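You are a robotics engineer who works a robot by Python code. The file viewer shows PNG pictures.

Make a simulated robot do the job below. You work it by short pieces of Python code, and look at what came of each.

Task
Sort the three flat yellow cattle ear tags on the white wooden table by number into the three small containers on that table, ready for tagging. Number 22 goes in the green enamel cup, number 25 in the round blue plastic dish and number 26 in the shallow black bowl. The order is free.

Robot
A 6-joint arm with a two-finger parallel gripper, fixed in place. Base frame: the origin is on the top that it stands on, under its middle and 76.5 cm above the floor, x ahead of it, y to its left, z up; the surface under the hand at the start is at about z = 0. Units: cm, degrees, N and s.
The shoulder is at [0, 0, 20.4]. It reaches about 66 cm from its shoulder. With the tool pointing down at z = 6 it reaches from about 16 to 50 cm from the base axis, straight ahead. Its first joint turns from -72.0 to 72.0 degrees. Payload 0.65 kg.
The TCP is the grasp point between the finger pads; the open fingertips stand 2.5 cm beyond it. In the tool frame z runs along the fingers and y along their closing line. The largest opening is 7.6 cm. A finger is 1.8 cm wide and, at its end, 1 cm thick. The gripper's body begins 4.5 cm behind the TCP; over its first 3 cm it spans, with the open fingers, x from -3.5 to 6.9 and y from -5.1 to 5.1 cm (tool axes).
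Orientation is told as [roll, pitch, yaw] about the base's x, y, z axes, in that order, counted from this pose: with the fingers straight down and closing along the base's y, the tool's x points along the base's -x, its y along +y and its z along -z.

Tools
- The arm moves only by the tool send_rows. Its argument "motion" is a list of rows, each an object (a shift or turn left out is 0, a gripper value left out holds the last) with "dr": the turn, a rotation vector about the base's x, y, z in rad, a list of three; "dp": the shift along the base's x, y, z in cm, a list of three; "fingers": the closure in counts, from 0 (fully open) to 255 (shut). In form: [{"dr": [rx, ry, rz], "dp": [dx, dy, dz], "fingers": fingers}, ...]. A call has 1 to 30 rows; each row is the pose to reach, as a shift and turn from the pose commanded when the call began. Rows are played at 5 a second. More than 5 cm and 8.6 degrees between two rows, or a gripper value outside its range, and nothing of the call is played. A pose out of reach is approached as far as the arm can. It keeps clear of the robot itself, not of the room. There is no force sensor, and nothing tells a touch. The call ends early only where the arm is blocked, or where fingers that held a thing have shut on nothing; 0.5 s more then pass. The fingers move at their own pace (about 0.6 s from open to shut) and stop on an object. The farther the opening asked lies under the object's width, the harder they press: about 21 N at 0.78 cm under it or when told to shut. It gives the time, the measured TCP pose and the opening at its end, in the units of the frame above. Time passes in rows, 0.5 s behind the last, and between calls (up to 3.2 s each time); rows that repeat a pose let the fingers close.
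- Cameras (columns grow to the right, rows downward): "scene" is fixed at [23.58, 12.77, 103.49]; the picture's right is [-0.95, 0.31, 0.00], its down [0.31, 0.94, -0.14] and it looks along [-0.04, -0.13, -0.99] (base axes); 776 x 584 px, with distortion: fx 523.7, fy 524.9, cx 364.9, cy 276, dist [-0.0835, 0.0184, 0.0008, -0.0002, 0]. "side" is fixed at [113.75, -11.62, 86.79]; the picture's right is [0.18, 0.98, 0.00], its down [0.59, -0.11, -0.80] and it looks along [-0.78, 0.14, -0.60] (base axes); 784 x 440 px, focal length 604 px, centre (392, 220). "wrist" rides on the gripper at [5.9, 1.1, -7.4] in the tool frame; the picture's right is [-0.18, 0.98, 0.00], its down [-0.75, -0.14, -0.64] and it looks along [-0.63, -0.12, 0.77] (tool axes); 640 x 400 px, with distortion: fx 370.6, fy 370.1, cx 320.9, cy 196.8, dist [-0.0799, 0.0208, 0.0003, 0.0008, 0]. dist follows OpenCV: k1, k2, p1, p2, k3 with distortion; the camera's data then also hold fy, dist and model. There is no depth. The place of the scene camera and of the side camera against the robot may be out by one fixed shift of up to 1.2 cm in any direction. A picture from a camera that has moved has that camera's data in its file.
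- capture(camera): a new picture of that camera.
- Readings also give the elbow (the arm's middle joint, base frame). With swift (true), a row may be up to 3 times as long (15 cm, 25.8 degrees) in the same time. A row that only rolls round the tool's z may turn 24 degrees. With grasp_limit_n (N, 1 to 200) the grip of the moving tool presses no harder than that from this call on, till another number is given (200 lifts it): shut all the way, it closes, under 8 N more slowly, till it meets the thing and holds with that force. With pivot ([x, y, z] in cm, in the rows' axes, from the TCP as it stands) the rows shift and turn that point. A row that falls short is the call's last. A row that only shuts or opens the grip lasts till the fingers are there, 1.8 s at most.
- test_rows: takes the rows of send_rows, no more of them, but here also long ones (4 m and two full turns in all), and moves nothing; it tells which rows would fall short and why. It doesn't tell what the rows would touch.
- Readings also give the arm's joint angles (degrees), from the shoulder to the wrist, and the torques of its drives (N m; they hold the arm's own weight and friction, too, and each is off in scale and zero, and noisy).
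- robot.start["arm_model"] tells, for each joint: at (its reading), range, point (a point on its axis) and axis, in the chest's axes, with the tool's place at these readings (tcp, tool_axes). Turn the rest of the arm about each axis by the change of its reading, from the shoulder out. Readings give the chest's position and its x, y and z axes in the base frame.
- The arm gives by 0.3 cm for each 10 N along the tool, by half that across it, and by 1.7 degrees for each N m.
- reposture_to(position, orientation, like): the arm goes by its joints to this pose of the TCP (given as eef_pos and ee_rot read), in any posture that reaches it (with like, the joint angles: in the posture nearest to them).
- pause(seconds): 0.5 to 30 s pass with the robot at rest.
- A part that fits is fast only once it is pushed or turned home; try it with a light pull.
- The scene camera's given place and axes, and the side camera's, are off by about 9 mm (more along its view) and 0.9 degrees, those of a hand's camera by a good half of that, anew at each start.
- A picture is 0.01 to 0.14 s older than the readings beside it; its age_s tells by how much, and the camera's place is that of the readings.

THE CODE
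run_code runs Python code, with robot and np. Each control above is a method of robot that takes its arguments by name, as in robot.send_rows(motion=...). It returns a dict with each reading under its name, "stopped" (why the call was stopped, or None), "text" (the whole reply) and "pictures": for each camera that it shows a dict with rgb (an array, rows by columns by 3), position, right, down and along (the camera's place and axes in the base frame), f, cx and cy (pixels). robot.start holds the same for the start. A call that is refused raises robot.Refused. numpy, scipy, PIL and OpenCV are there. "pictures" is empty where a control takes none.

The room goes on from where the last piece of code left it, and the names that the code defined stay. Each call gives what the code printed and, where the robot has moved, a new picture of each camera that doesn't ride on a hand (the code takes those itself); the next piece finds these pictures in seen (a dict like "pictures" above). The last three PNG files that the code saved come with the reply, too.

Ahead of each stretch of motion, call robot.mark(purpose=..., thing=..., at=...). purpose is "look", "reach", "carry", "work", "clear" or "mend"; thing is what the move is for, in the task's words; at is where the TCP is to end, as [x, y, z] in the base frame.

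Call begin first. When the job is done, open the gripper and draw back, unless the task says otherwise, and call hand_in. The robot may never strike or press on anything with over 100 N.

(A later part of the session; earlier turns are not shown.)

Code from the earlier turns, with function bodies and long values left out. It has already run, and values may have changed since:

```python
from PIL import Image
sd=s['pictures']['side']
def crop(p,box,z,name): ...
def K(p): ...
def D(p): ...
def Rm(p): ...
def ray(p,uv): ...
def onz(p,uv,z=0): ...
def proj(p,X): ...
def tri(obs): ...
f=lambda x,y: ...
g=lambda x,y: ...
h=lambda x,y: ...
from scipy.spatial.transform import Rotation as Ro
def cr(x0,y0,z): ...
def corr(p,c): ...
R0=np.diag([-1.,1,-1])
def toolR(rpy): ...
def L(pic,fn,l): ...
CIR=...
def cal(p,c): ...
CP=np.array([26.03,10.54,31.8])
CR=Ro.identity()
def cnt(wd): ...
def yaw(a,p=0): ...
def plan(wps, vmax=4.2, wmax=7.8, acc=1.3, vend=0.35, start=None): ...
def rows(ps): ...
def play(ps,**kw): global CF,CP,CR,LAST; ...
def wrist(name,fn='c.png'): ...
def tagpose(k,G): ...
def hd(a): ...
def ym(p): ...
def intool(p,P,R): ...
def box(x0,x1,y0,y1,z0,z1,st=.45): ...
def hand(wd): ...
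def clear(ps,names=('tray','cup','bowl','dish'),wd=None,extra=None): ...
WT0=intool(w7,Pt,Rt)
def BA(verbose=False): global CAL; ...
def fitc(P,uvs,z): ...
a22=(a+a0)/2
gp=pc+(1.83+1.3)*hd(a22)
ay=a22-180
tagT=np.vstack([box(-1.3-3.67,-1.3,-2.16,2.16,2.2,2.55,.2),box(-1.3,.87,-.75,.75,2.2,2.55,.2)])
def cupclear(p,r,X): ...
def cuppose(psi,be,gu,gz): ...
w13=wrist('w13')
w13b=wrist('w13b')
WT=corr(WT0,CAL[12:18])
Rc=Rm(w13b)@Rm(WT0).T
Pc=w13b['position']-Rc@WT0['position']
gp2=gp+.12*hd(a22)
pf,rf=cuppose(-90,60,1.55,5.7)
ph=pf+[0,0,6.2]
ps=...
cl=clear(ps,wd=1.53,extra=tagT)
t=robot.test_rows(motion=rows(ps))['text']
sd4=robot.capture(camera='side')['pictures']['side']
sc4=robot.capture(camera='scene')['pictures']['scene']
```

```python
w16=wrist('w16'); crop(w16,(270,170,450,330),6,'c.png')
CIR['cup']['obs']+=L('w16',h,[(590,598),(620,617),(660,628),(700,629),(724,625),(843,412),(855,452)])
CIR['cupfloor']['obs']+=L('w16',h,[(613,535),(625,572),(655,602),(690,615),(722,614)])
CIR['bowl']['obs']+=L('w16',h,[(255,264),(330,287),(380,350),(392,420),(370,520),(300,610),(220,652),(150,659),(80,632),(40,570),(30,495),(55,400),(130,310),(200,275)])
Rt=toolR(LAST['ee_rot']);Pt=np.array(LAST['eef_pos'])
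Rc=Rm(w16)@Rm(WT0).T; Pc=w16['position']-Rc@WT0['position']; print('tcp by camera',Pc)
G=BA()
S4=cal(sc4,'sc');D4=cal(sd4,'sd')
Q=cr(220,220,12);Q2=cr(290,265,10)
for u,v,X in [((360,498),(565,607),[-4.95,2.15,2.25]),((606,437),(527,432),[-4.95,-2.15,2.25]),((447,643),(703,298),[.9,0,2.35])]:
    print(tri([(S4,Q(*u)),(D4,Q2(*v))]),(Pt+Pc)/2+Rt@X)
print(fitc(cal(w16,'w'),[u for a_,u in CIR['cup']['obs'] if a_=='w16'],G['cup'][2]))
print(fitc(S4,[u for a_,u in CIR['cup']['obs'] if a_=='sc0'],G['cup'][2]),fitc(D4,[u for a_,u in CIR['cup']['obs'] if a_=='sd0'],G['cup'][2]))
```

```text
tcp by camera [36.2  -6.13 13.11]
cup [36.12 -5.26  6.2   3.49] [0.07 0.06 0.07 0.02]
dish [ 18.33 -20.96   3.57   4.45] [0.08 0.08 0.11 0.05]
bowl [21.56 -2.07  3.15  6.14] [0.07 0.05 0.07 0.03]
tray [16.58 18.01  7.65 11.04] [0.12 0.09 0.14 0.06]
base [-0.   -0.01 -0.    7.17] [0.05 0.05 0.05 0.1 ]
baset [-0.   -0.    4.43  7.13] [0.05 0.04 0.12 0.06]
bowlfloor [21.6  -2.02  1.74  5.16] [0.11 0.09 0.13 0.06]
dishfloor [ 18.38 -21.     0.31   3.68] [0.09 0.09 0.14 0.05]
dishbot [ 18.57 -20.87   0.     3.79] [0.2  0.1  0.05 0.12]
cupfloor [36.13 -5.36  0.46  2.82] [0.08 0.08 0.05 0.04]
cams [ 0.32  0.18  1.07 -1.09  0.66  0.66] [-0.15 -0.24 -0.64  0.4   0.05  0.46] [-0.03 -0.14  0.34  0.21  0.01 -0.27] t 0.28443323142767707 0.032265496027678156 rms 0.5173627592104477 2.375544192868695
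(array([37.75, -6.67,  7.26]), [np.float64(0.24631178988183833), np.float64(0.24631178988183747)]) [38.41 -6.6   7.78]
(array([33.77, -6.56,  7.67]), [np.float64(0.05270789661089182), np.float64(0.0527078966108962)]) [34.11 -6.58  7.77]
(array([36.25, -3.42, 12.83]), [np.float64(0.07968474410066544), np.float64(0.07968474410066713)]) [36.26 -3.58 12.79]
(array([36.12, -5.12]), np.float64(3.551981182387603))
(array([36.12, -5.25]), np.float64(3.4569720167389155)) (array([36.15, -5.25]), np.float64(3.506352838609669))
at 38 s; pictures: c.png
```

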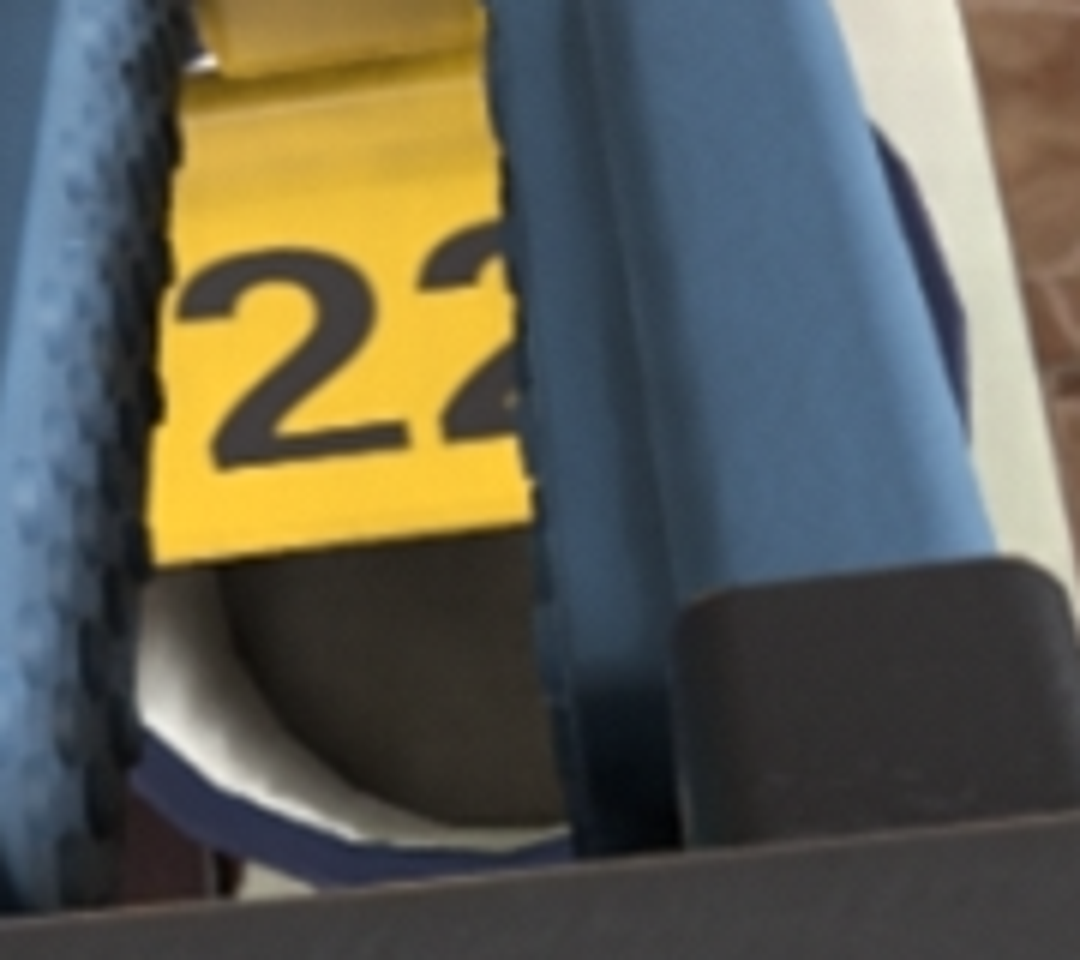

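```python
pf,rf=cuppose(-94,60,1.55,5.65); pf=pf-[.04,0,0]
ps=plan([(pf+[0,0,3.8],rf,None),(pf,rf,None)],vmax=1.5,acc=.5)
for p,r,_ in ps: print(p,np.array(cupclear(p,r,tagT)),round(cupclear(p,r,hand(2.1))[0],2))
t=robot.test_rows(motion=rows(ps))['text']; assert 'every row' in t
robot.mark(purpose='carry',thing='ear tag 22 to the green enamel cup',at=[float(x) for x in pf])
play(ps); w17=wrist('w17')
sd5=robot.capture(camera='side')['pictures']['side'];crop(sd5,(290,265,390,365),10,'b.png')
sc5=robot.capture(camera='scene')['pictures']['scene'];crop(sc5,(220,220,300,300),12,'a.png')
```

```text
[36.02 -5.89 12.63] [1.2  7.05] 4.4
[36.03 -5.88 11.64] [0.78 6.06] 3.45
[36.04 -5.87 10.25] [0.69 4.67] 2.17
[36.04 -5.87  8.92] [0.58 3.34] 1.17
[36.04 -5.87  7.92] [0.49 2.34] 0.83
[36.04 -5.87  7.25] [0.44 1.67] 0.61
[36.04 -5.87  6.9 ] [0.41 1.32] 0.45
7 rows; cmd [36.04 -5.87  6.9 ] [  0.  60. -94.] stopped None
time_s: 39.4
eef_pos: [36.16, -5.87, 6.86]
ee_rot: [0.3, 60.0, -93.8]
grip_width: 1.53
joint angles: [30.0, 60.3, 0.0, 139.3, 57.4, 112.2, 76.2]
joint torques: [-0.62, -8.06, 0.13, -2.9, 0.44, 0.05, 0.0]
elbow: [14.96, -8.62, 30.33]
joints allow a turn about the tool's z of: [90.0, -240.0]
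chest position: [-0.09, -0.04, 20.33]
chest axes: [[1.0, 0.0, 0.0], [0.0, 1.0, 0.0], [0.0, 0.0, 1.0]]
at 39 s; pictures: scene, side, c.png, b.png, a.png
```

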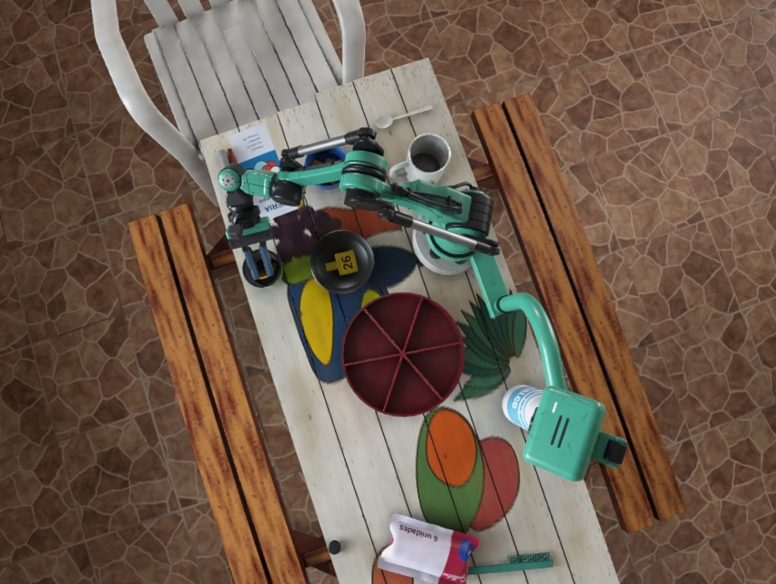

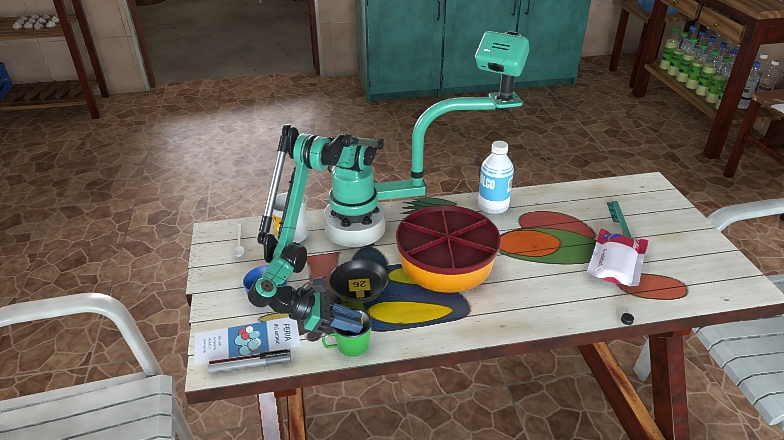

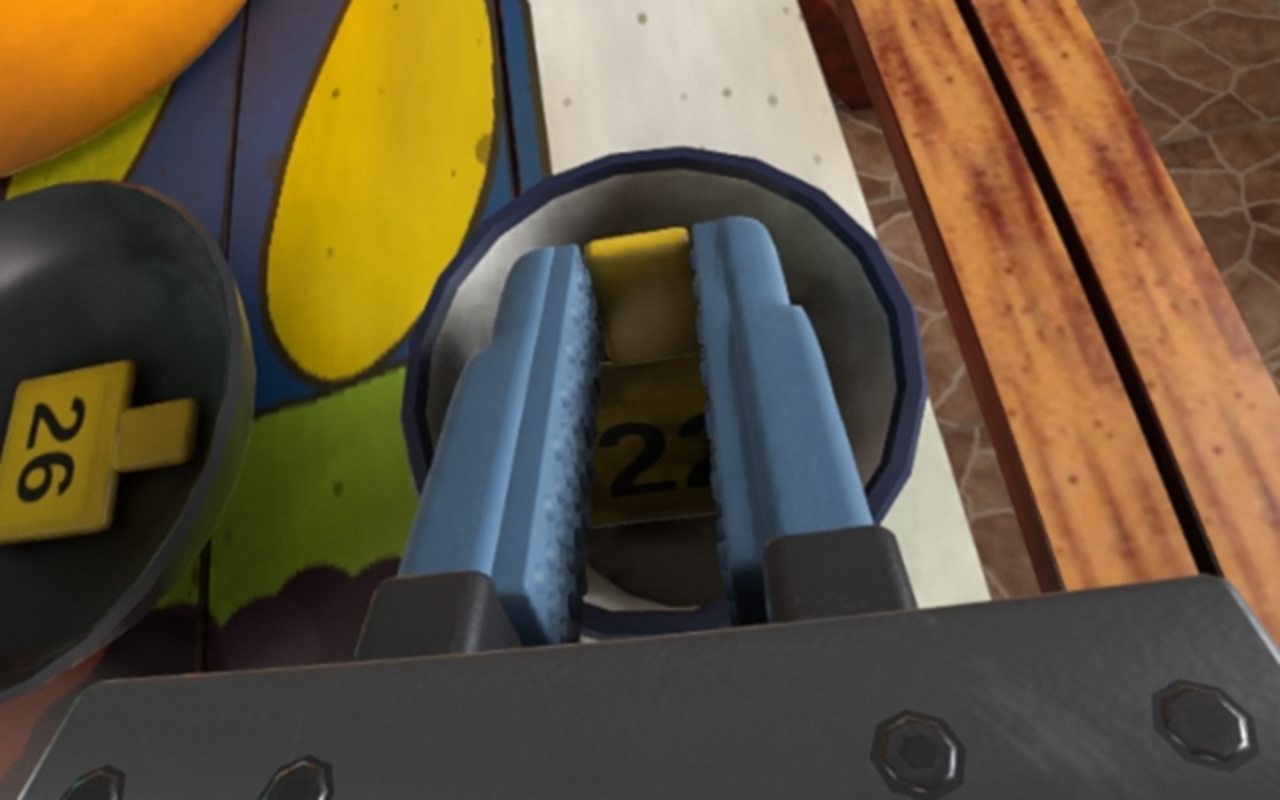

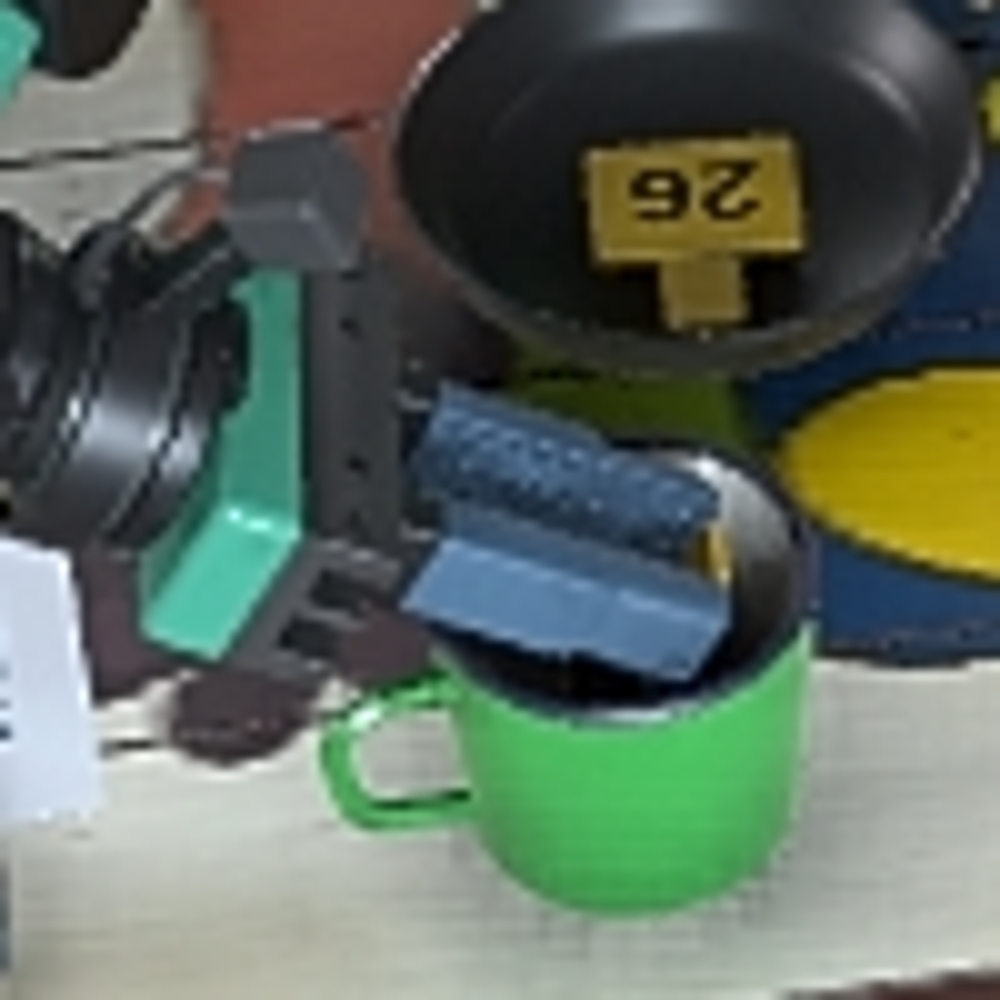

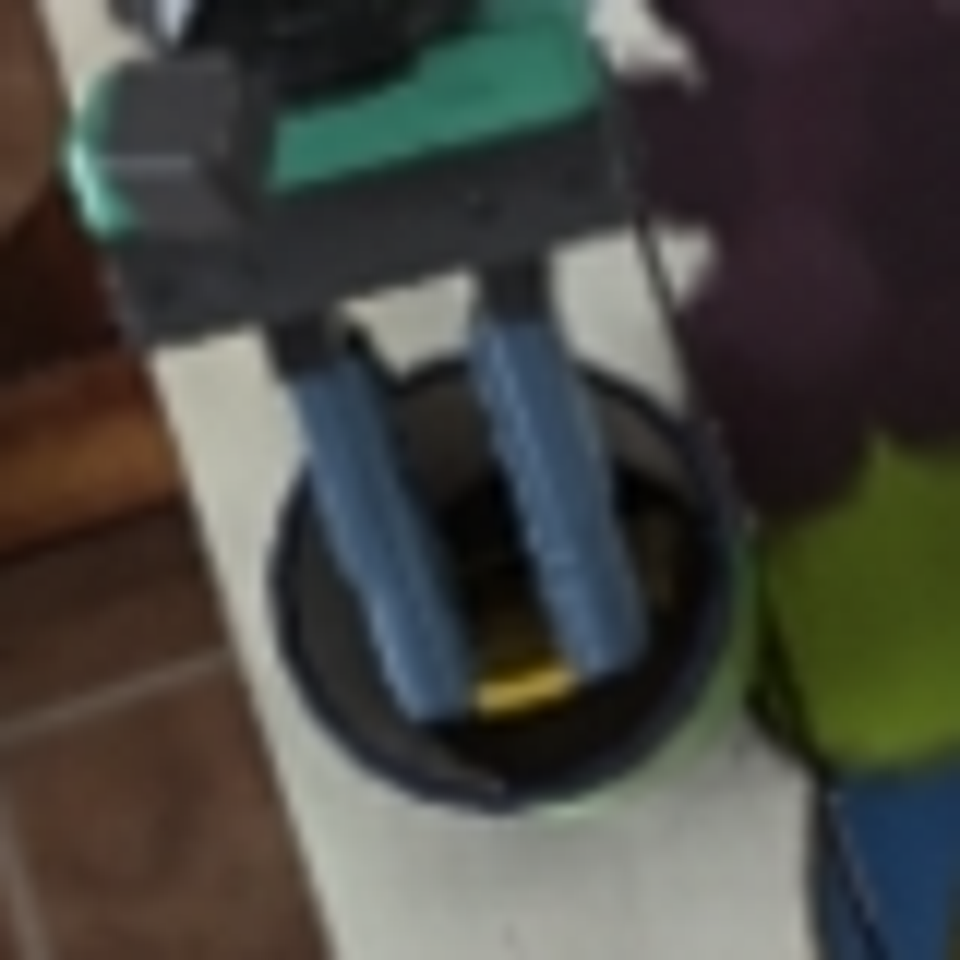

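```python
robot.mark(purpose='clear',thing='ear tag 22',at=[float(x) for x in CP])
play([(CP,CR,cnt(2.2))]*2); w18=wrist('w18')
```

```text
2 rows; cmd [36.04 -5.87  6.9 ] [  0.  60. -94.] stopped None
time_s: 40.2
eef_pos: [36.17, -5.87, 6.86]
ee_rot: [0.3, 60.0, -93.8]
grip_width: 2.21
joint angles: [30.0, 60.3, 0.0, 139.3, 57.3, 112.2, 76.2]
joint torques: [-0.64, -8.16, 0.11, -2.92, 0.47, 0.06, 0.0]
elbow: [14.96, -8.62, 30.33]
joints allow a turn about the tool's z of: [90.0, -240.0]
chest position: [-0.09, -0.04, 20.33]
chest axes: [[1.0, 0.0, 0.0], [0.0, 1.0, 0.0], [0.0, 0.0, 1.0]]
at 40 s; pictures: scene, side, c.png
```

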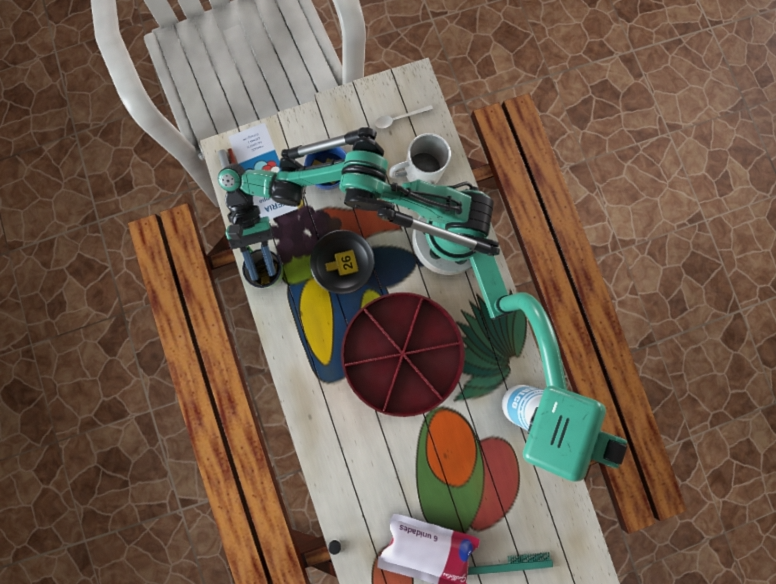

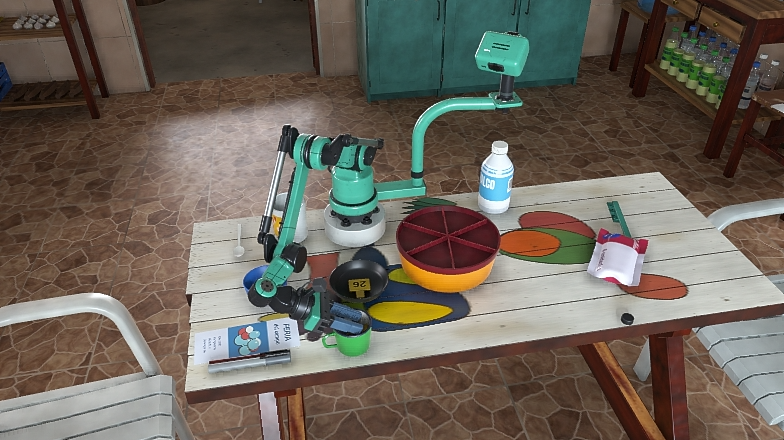

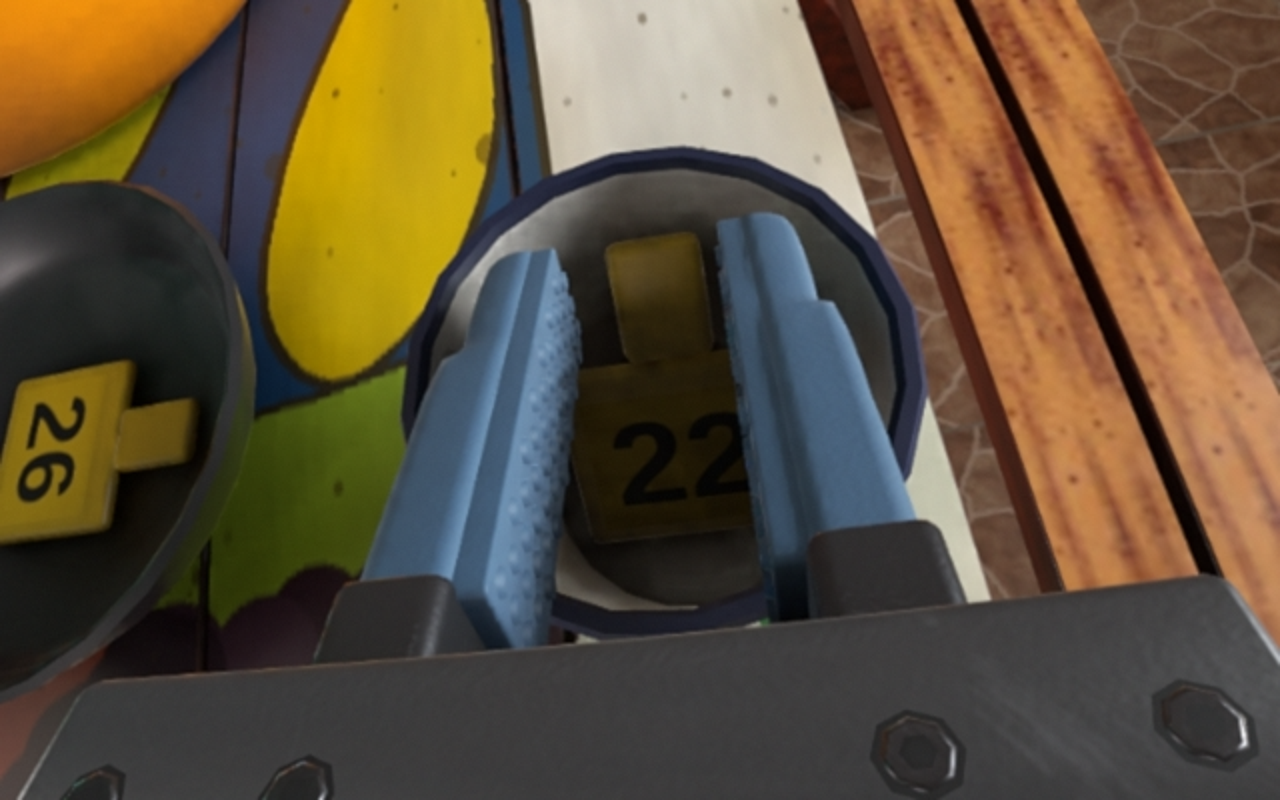

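```python
ps=plan([(CP+[-.05,-.6,4.5],yaw(-94,59),cnt(2.2)),([35,-9,22],yaw(-94,48),0)],vmax=3.5,acc=.8)
for p,r,f_ in ps: print(p,round(cupclear(p,r,hand(7.63*(1-f_/255)))[0],2))
t=robot.test_rows(motion=rows(ps))['text']; print(t); assert 'every row' in t
robot.mark(purpose='clear',thing='ear tag 22 in the green enamel cup',at=[35,-9,22])
play(ps,grasp_limit_n=200); w19=wrist('w19')
sc6=robot.capture(camera='scene')['pictures']['scene'];crop(sc6,(200,120,400,310),5,'a.png')
sd6=robot.capture(camera='side')['pictures']['side']
Image.fromarray(np.vstack([sd['rgb'][130:400,170:784],sd6['rgb'][130:400,170:784]])).resize((1228,1080),Image.BICUBIC).save('b.png')
```

```text
[36.04 -5.94  7.49] 0.69
[36.03 -6.08  8.73] 1.12
[36.01 -6.35 10.6 ] 2.53
[35.94 -6.77 13.11] 4.75
[35.77 -7.31 15.72] 7.21
[35.55 -7.82 17.87] 9.3
[35.35 -8.28 19.56] 10.95
[35.18 -8.64 20.81] 12.17
[35.06 -8.88 21.62] 12.96
[35. -9. 22.] 13.34
every row is in reach
10 rows; cmd [35. -9. 22.] [ -0.  48. -94.] stopped None
time_s: 42.7
eef_pos: [35.0, -9.08, 22.2]
ee_rot: [-0.1, 48.0, -94.1]
grip_width: 7.36
joint angles: [31.9, 32.3, 0.0, 101.8, 44.5, 110.4, 70.6]
joint torques: [-0.38, -7.7, 0.15, -4.27, 0.43, 0.15, 0.0]
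elbow: [8.93, -5.53, 37.21]
joints allow a turn about the tool's z of: [100.0, -240.0]
chest position: [-0.09, -0.04, 20.33]
chest axes: [[1.0, 0.0, 0.0], [0.0, 1.0, 0.0], [0.0, 0.0, 1.0]]
at 43 s; pictures: scene, side, c.png, a.png, b.png
```

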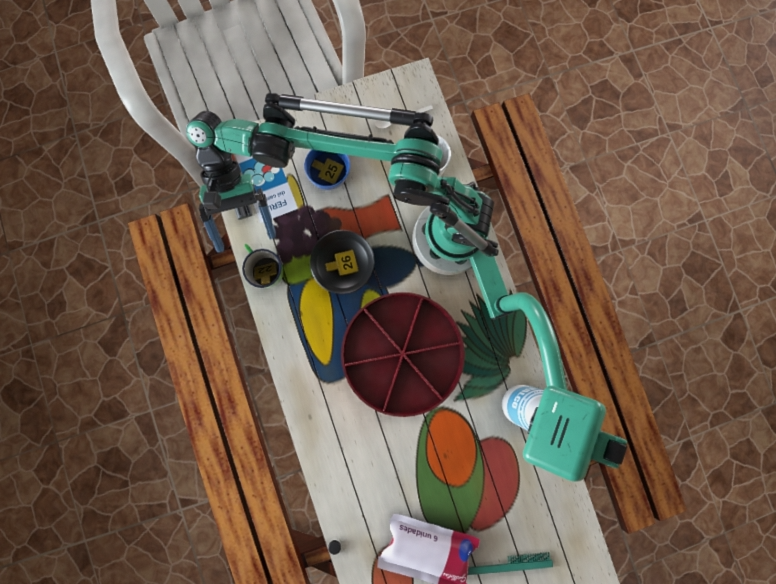

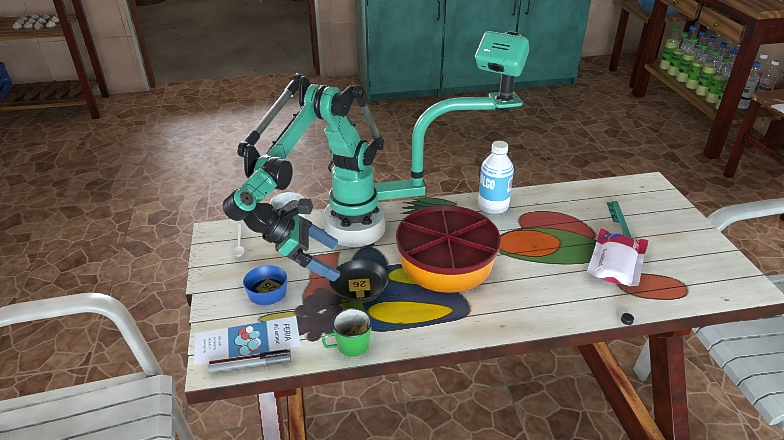

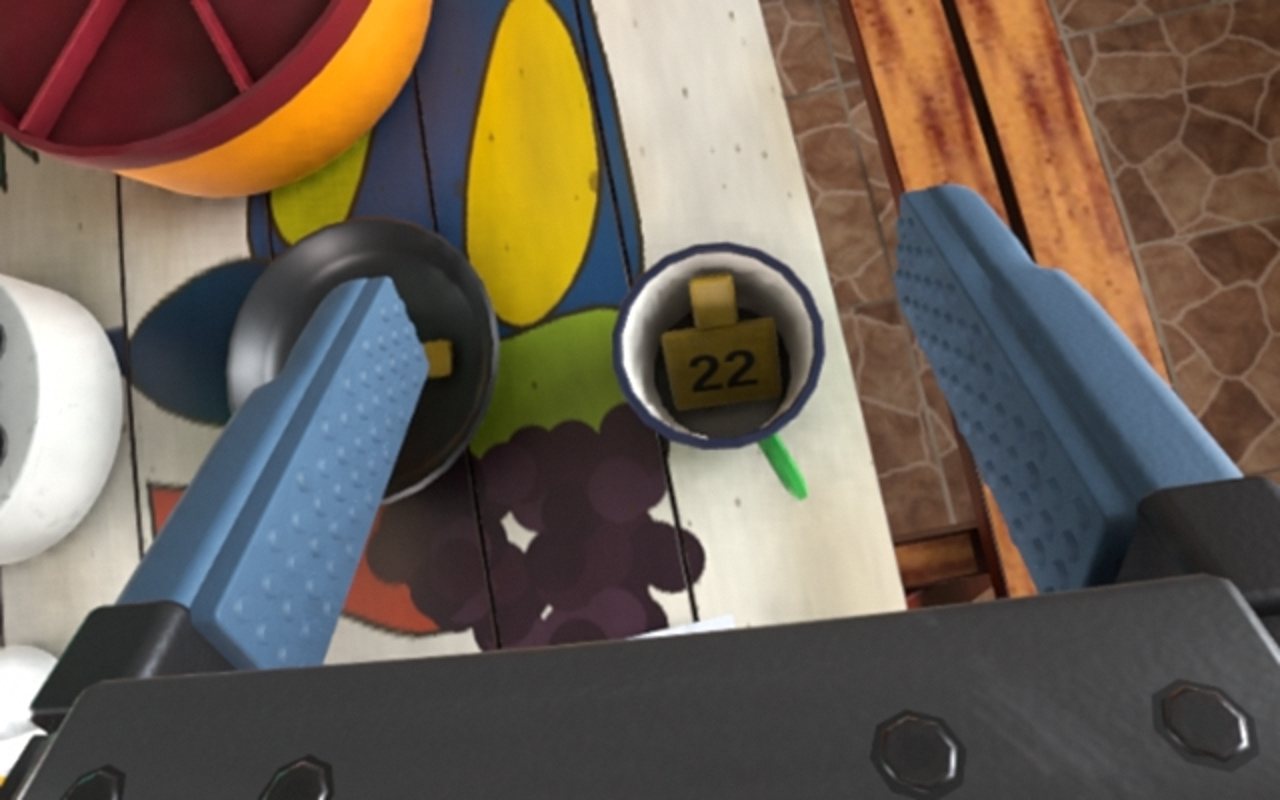

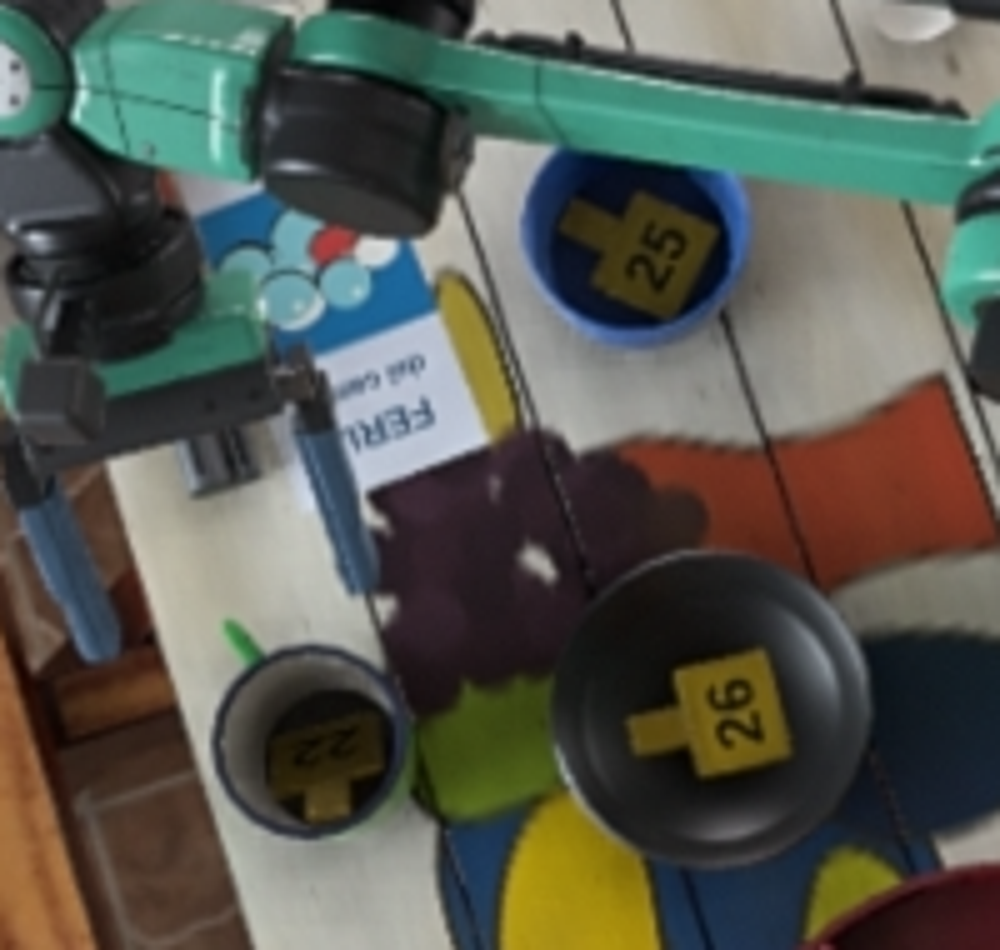

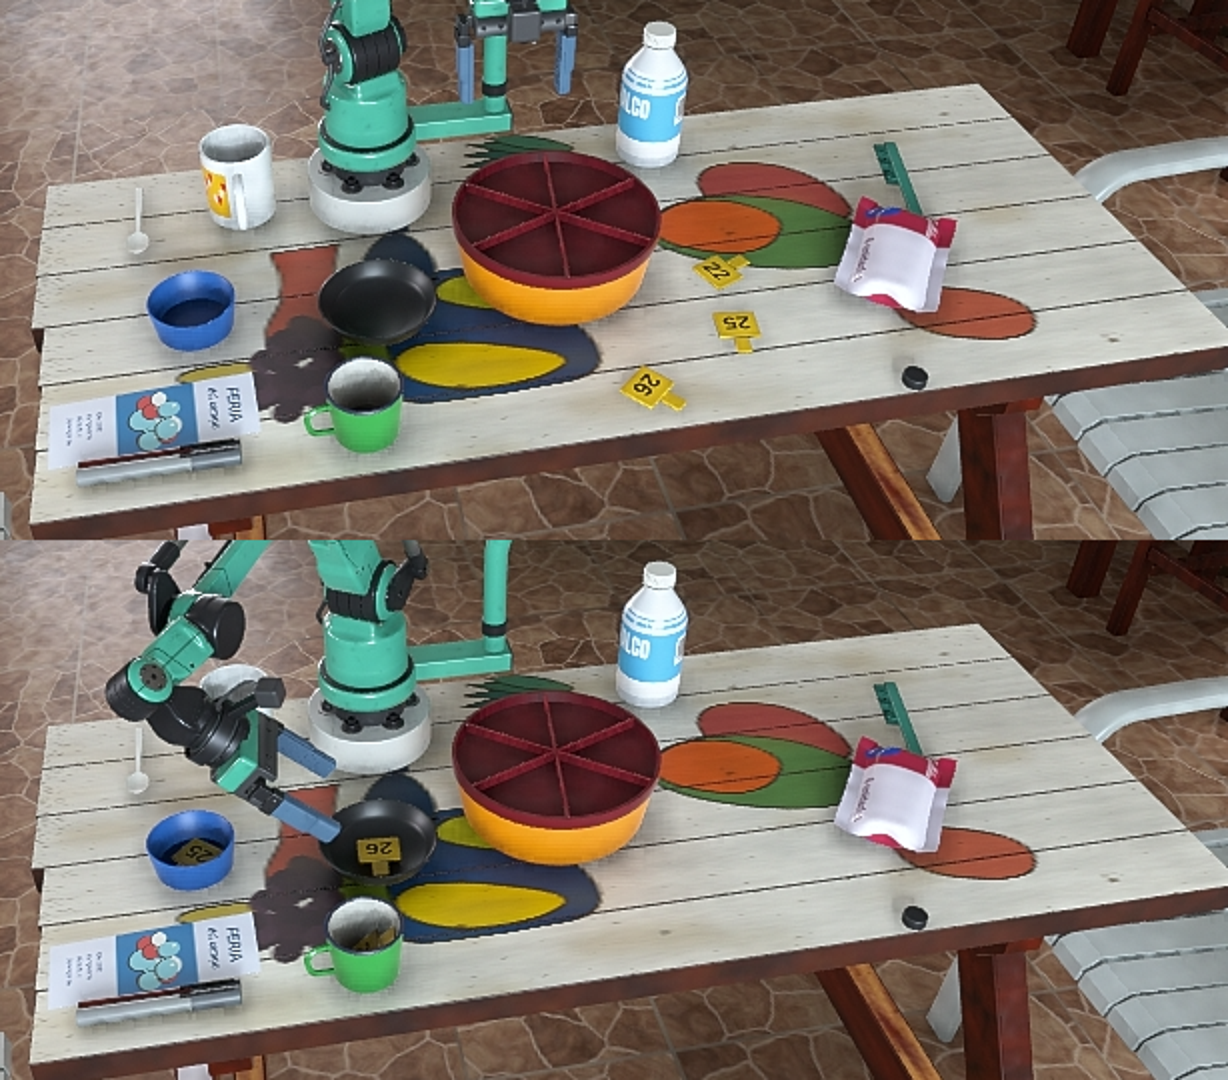

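Request:
hand_in()

```text
Handed in.
```

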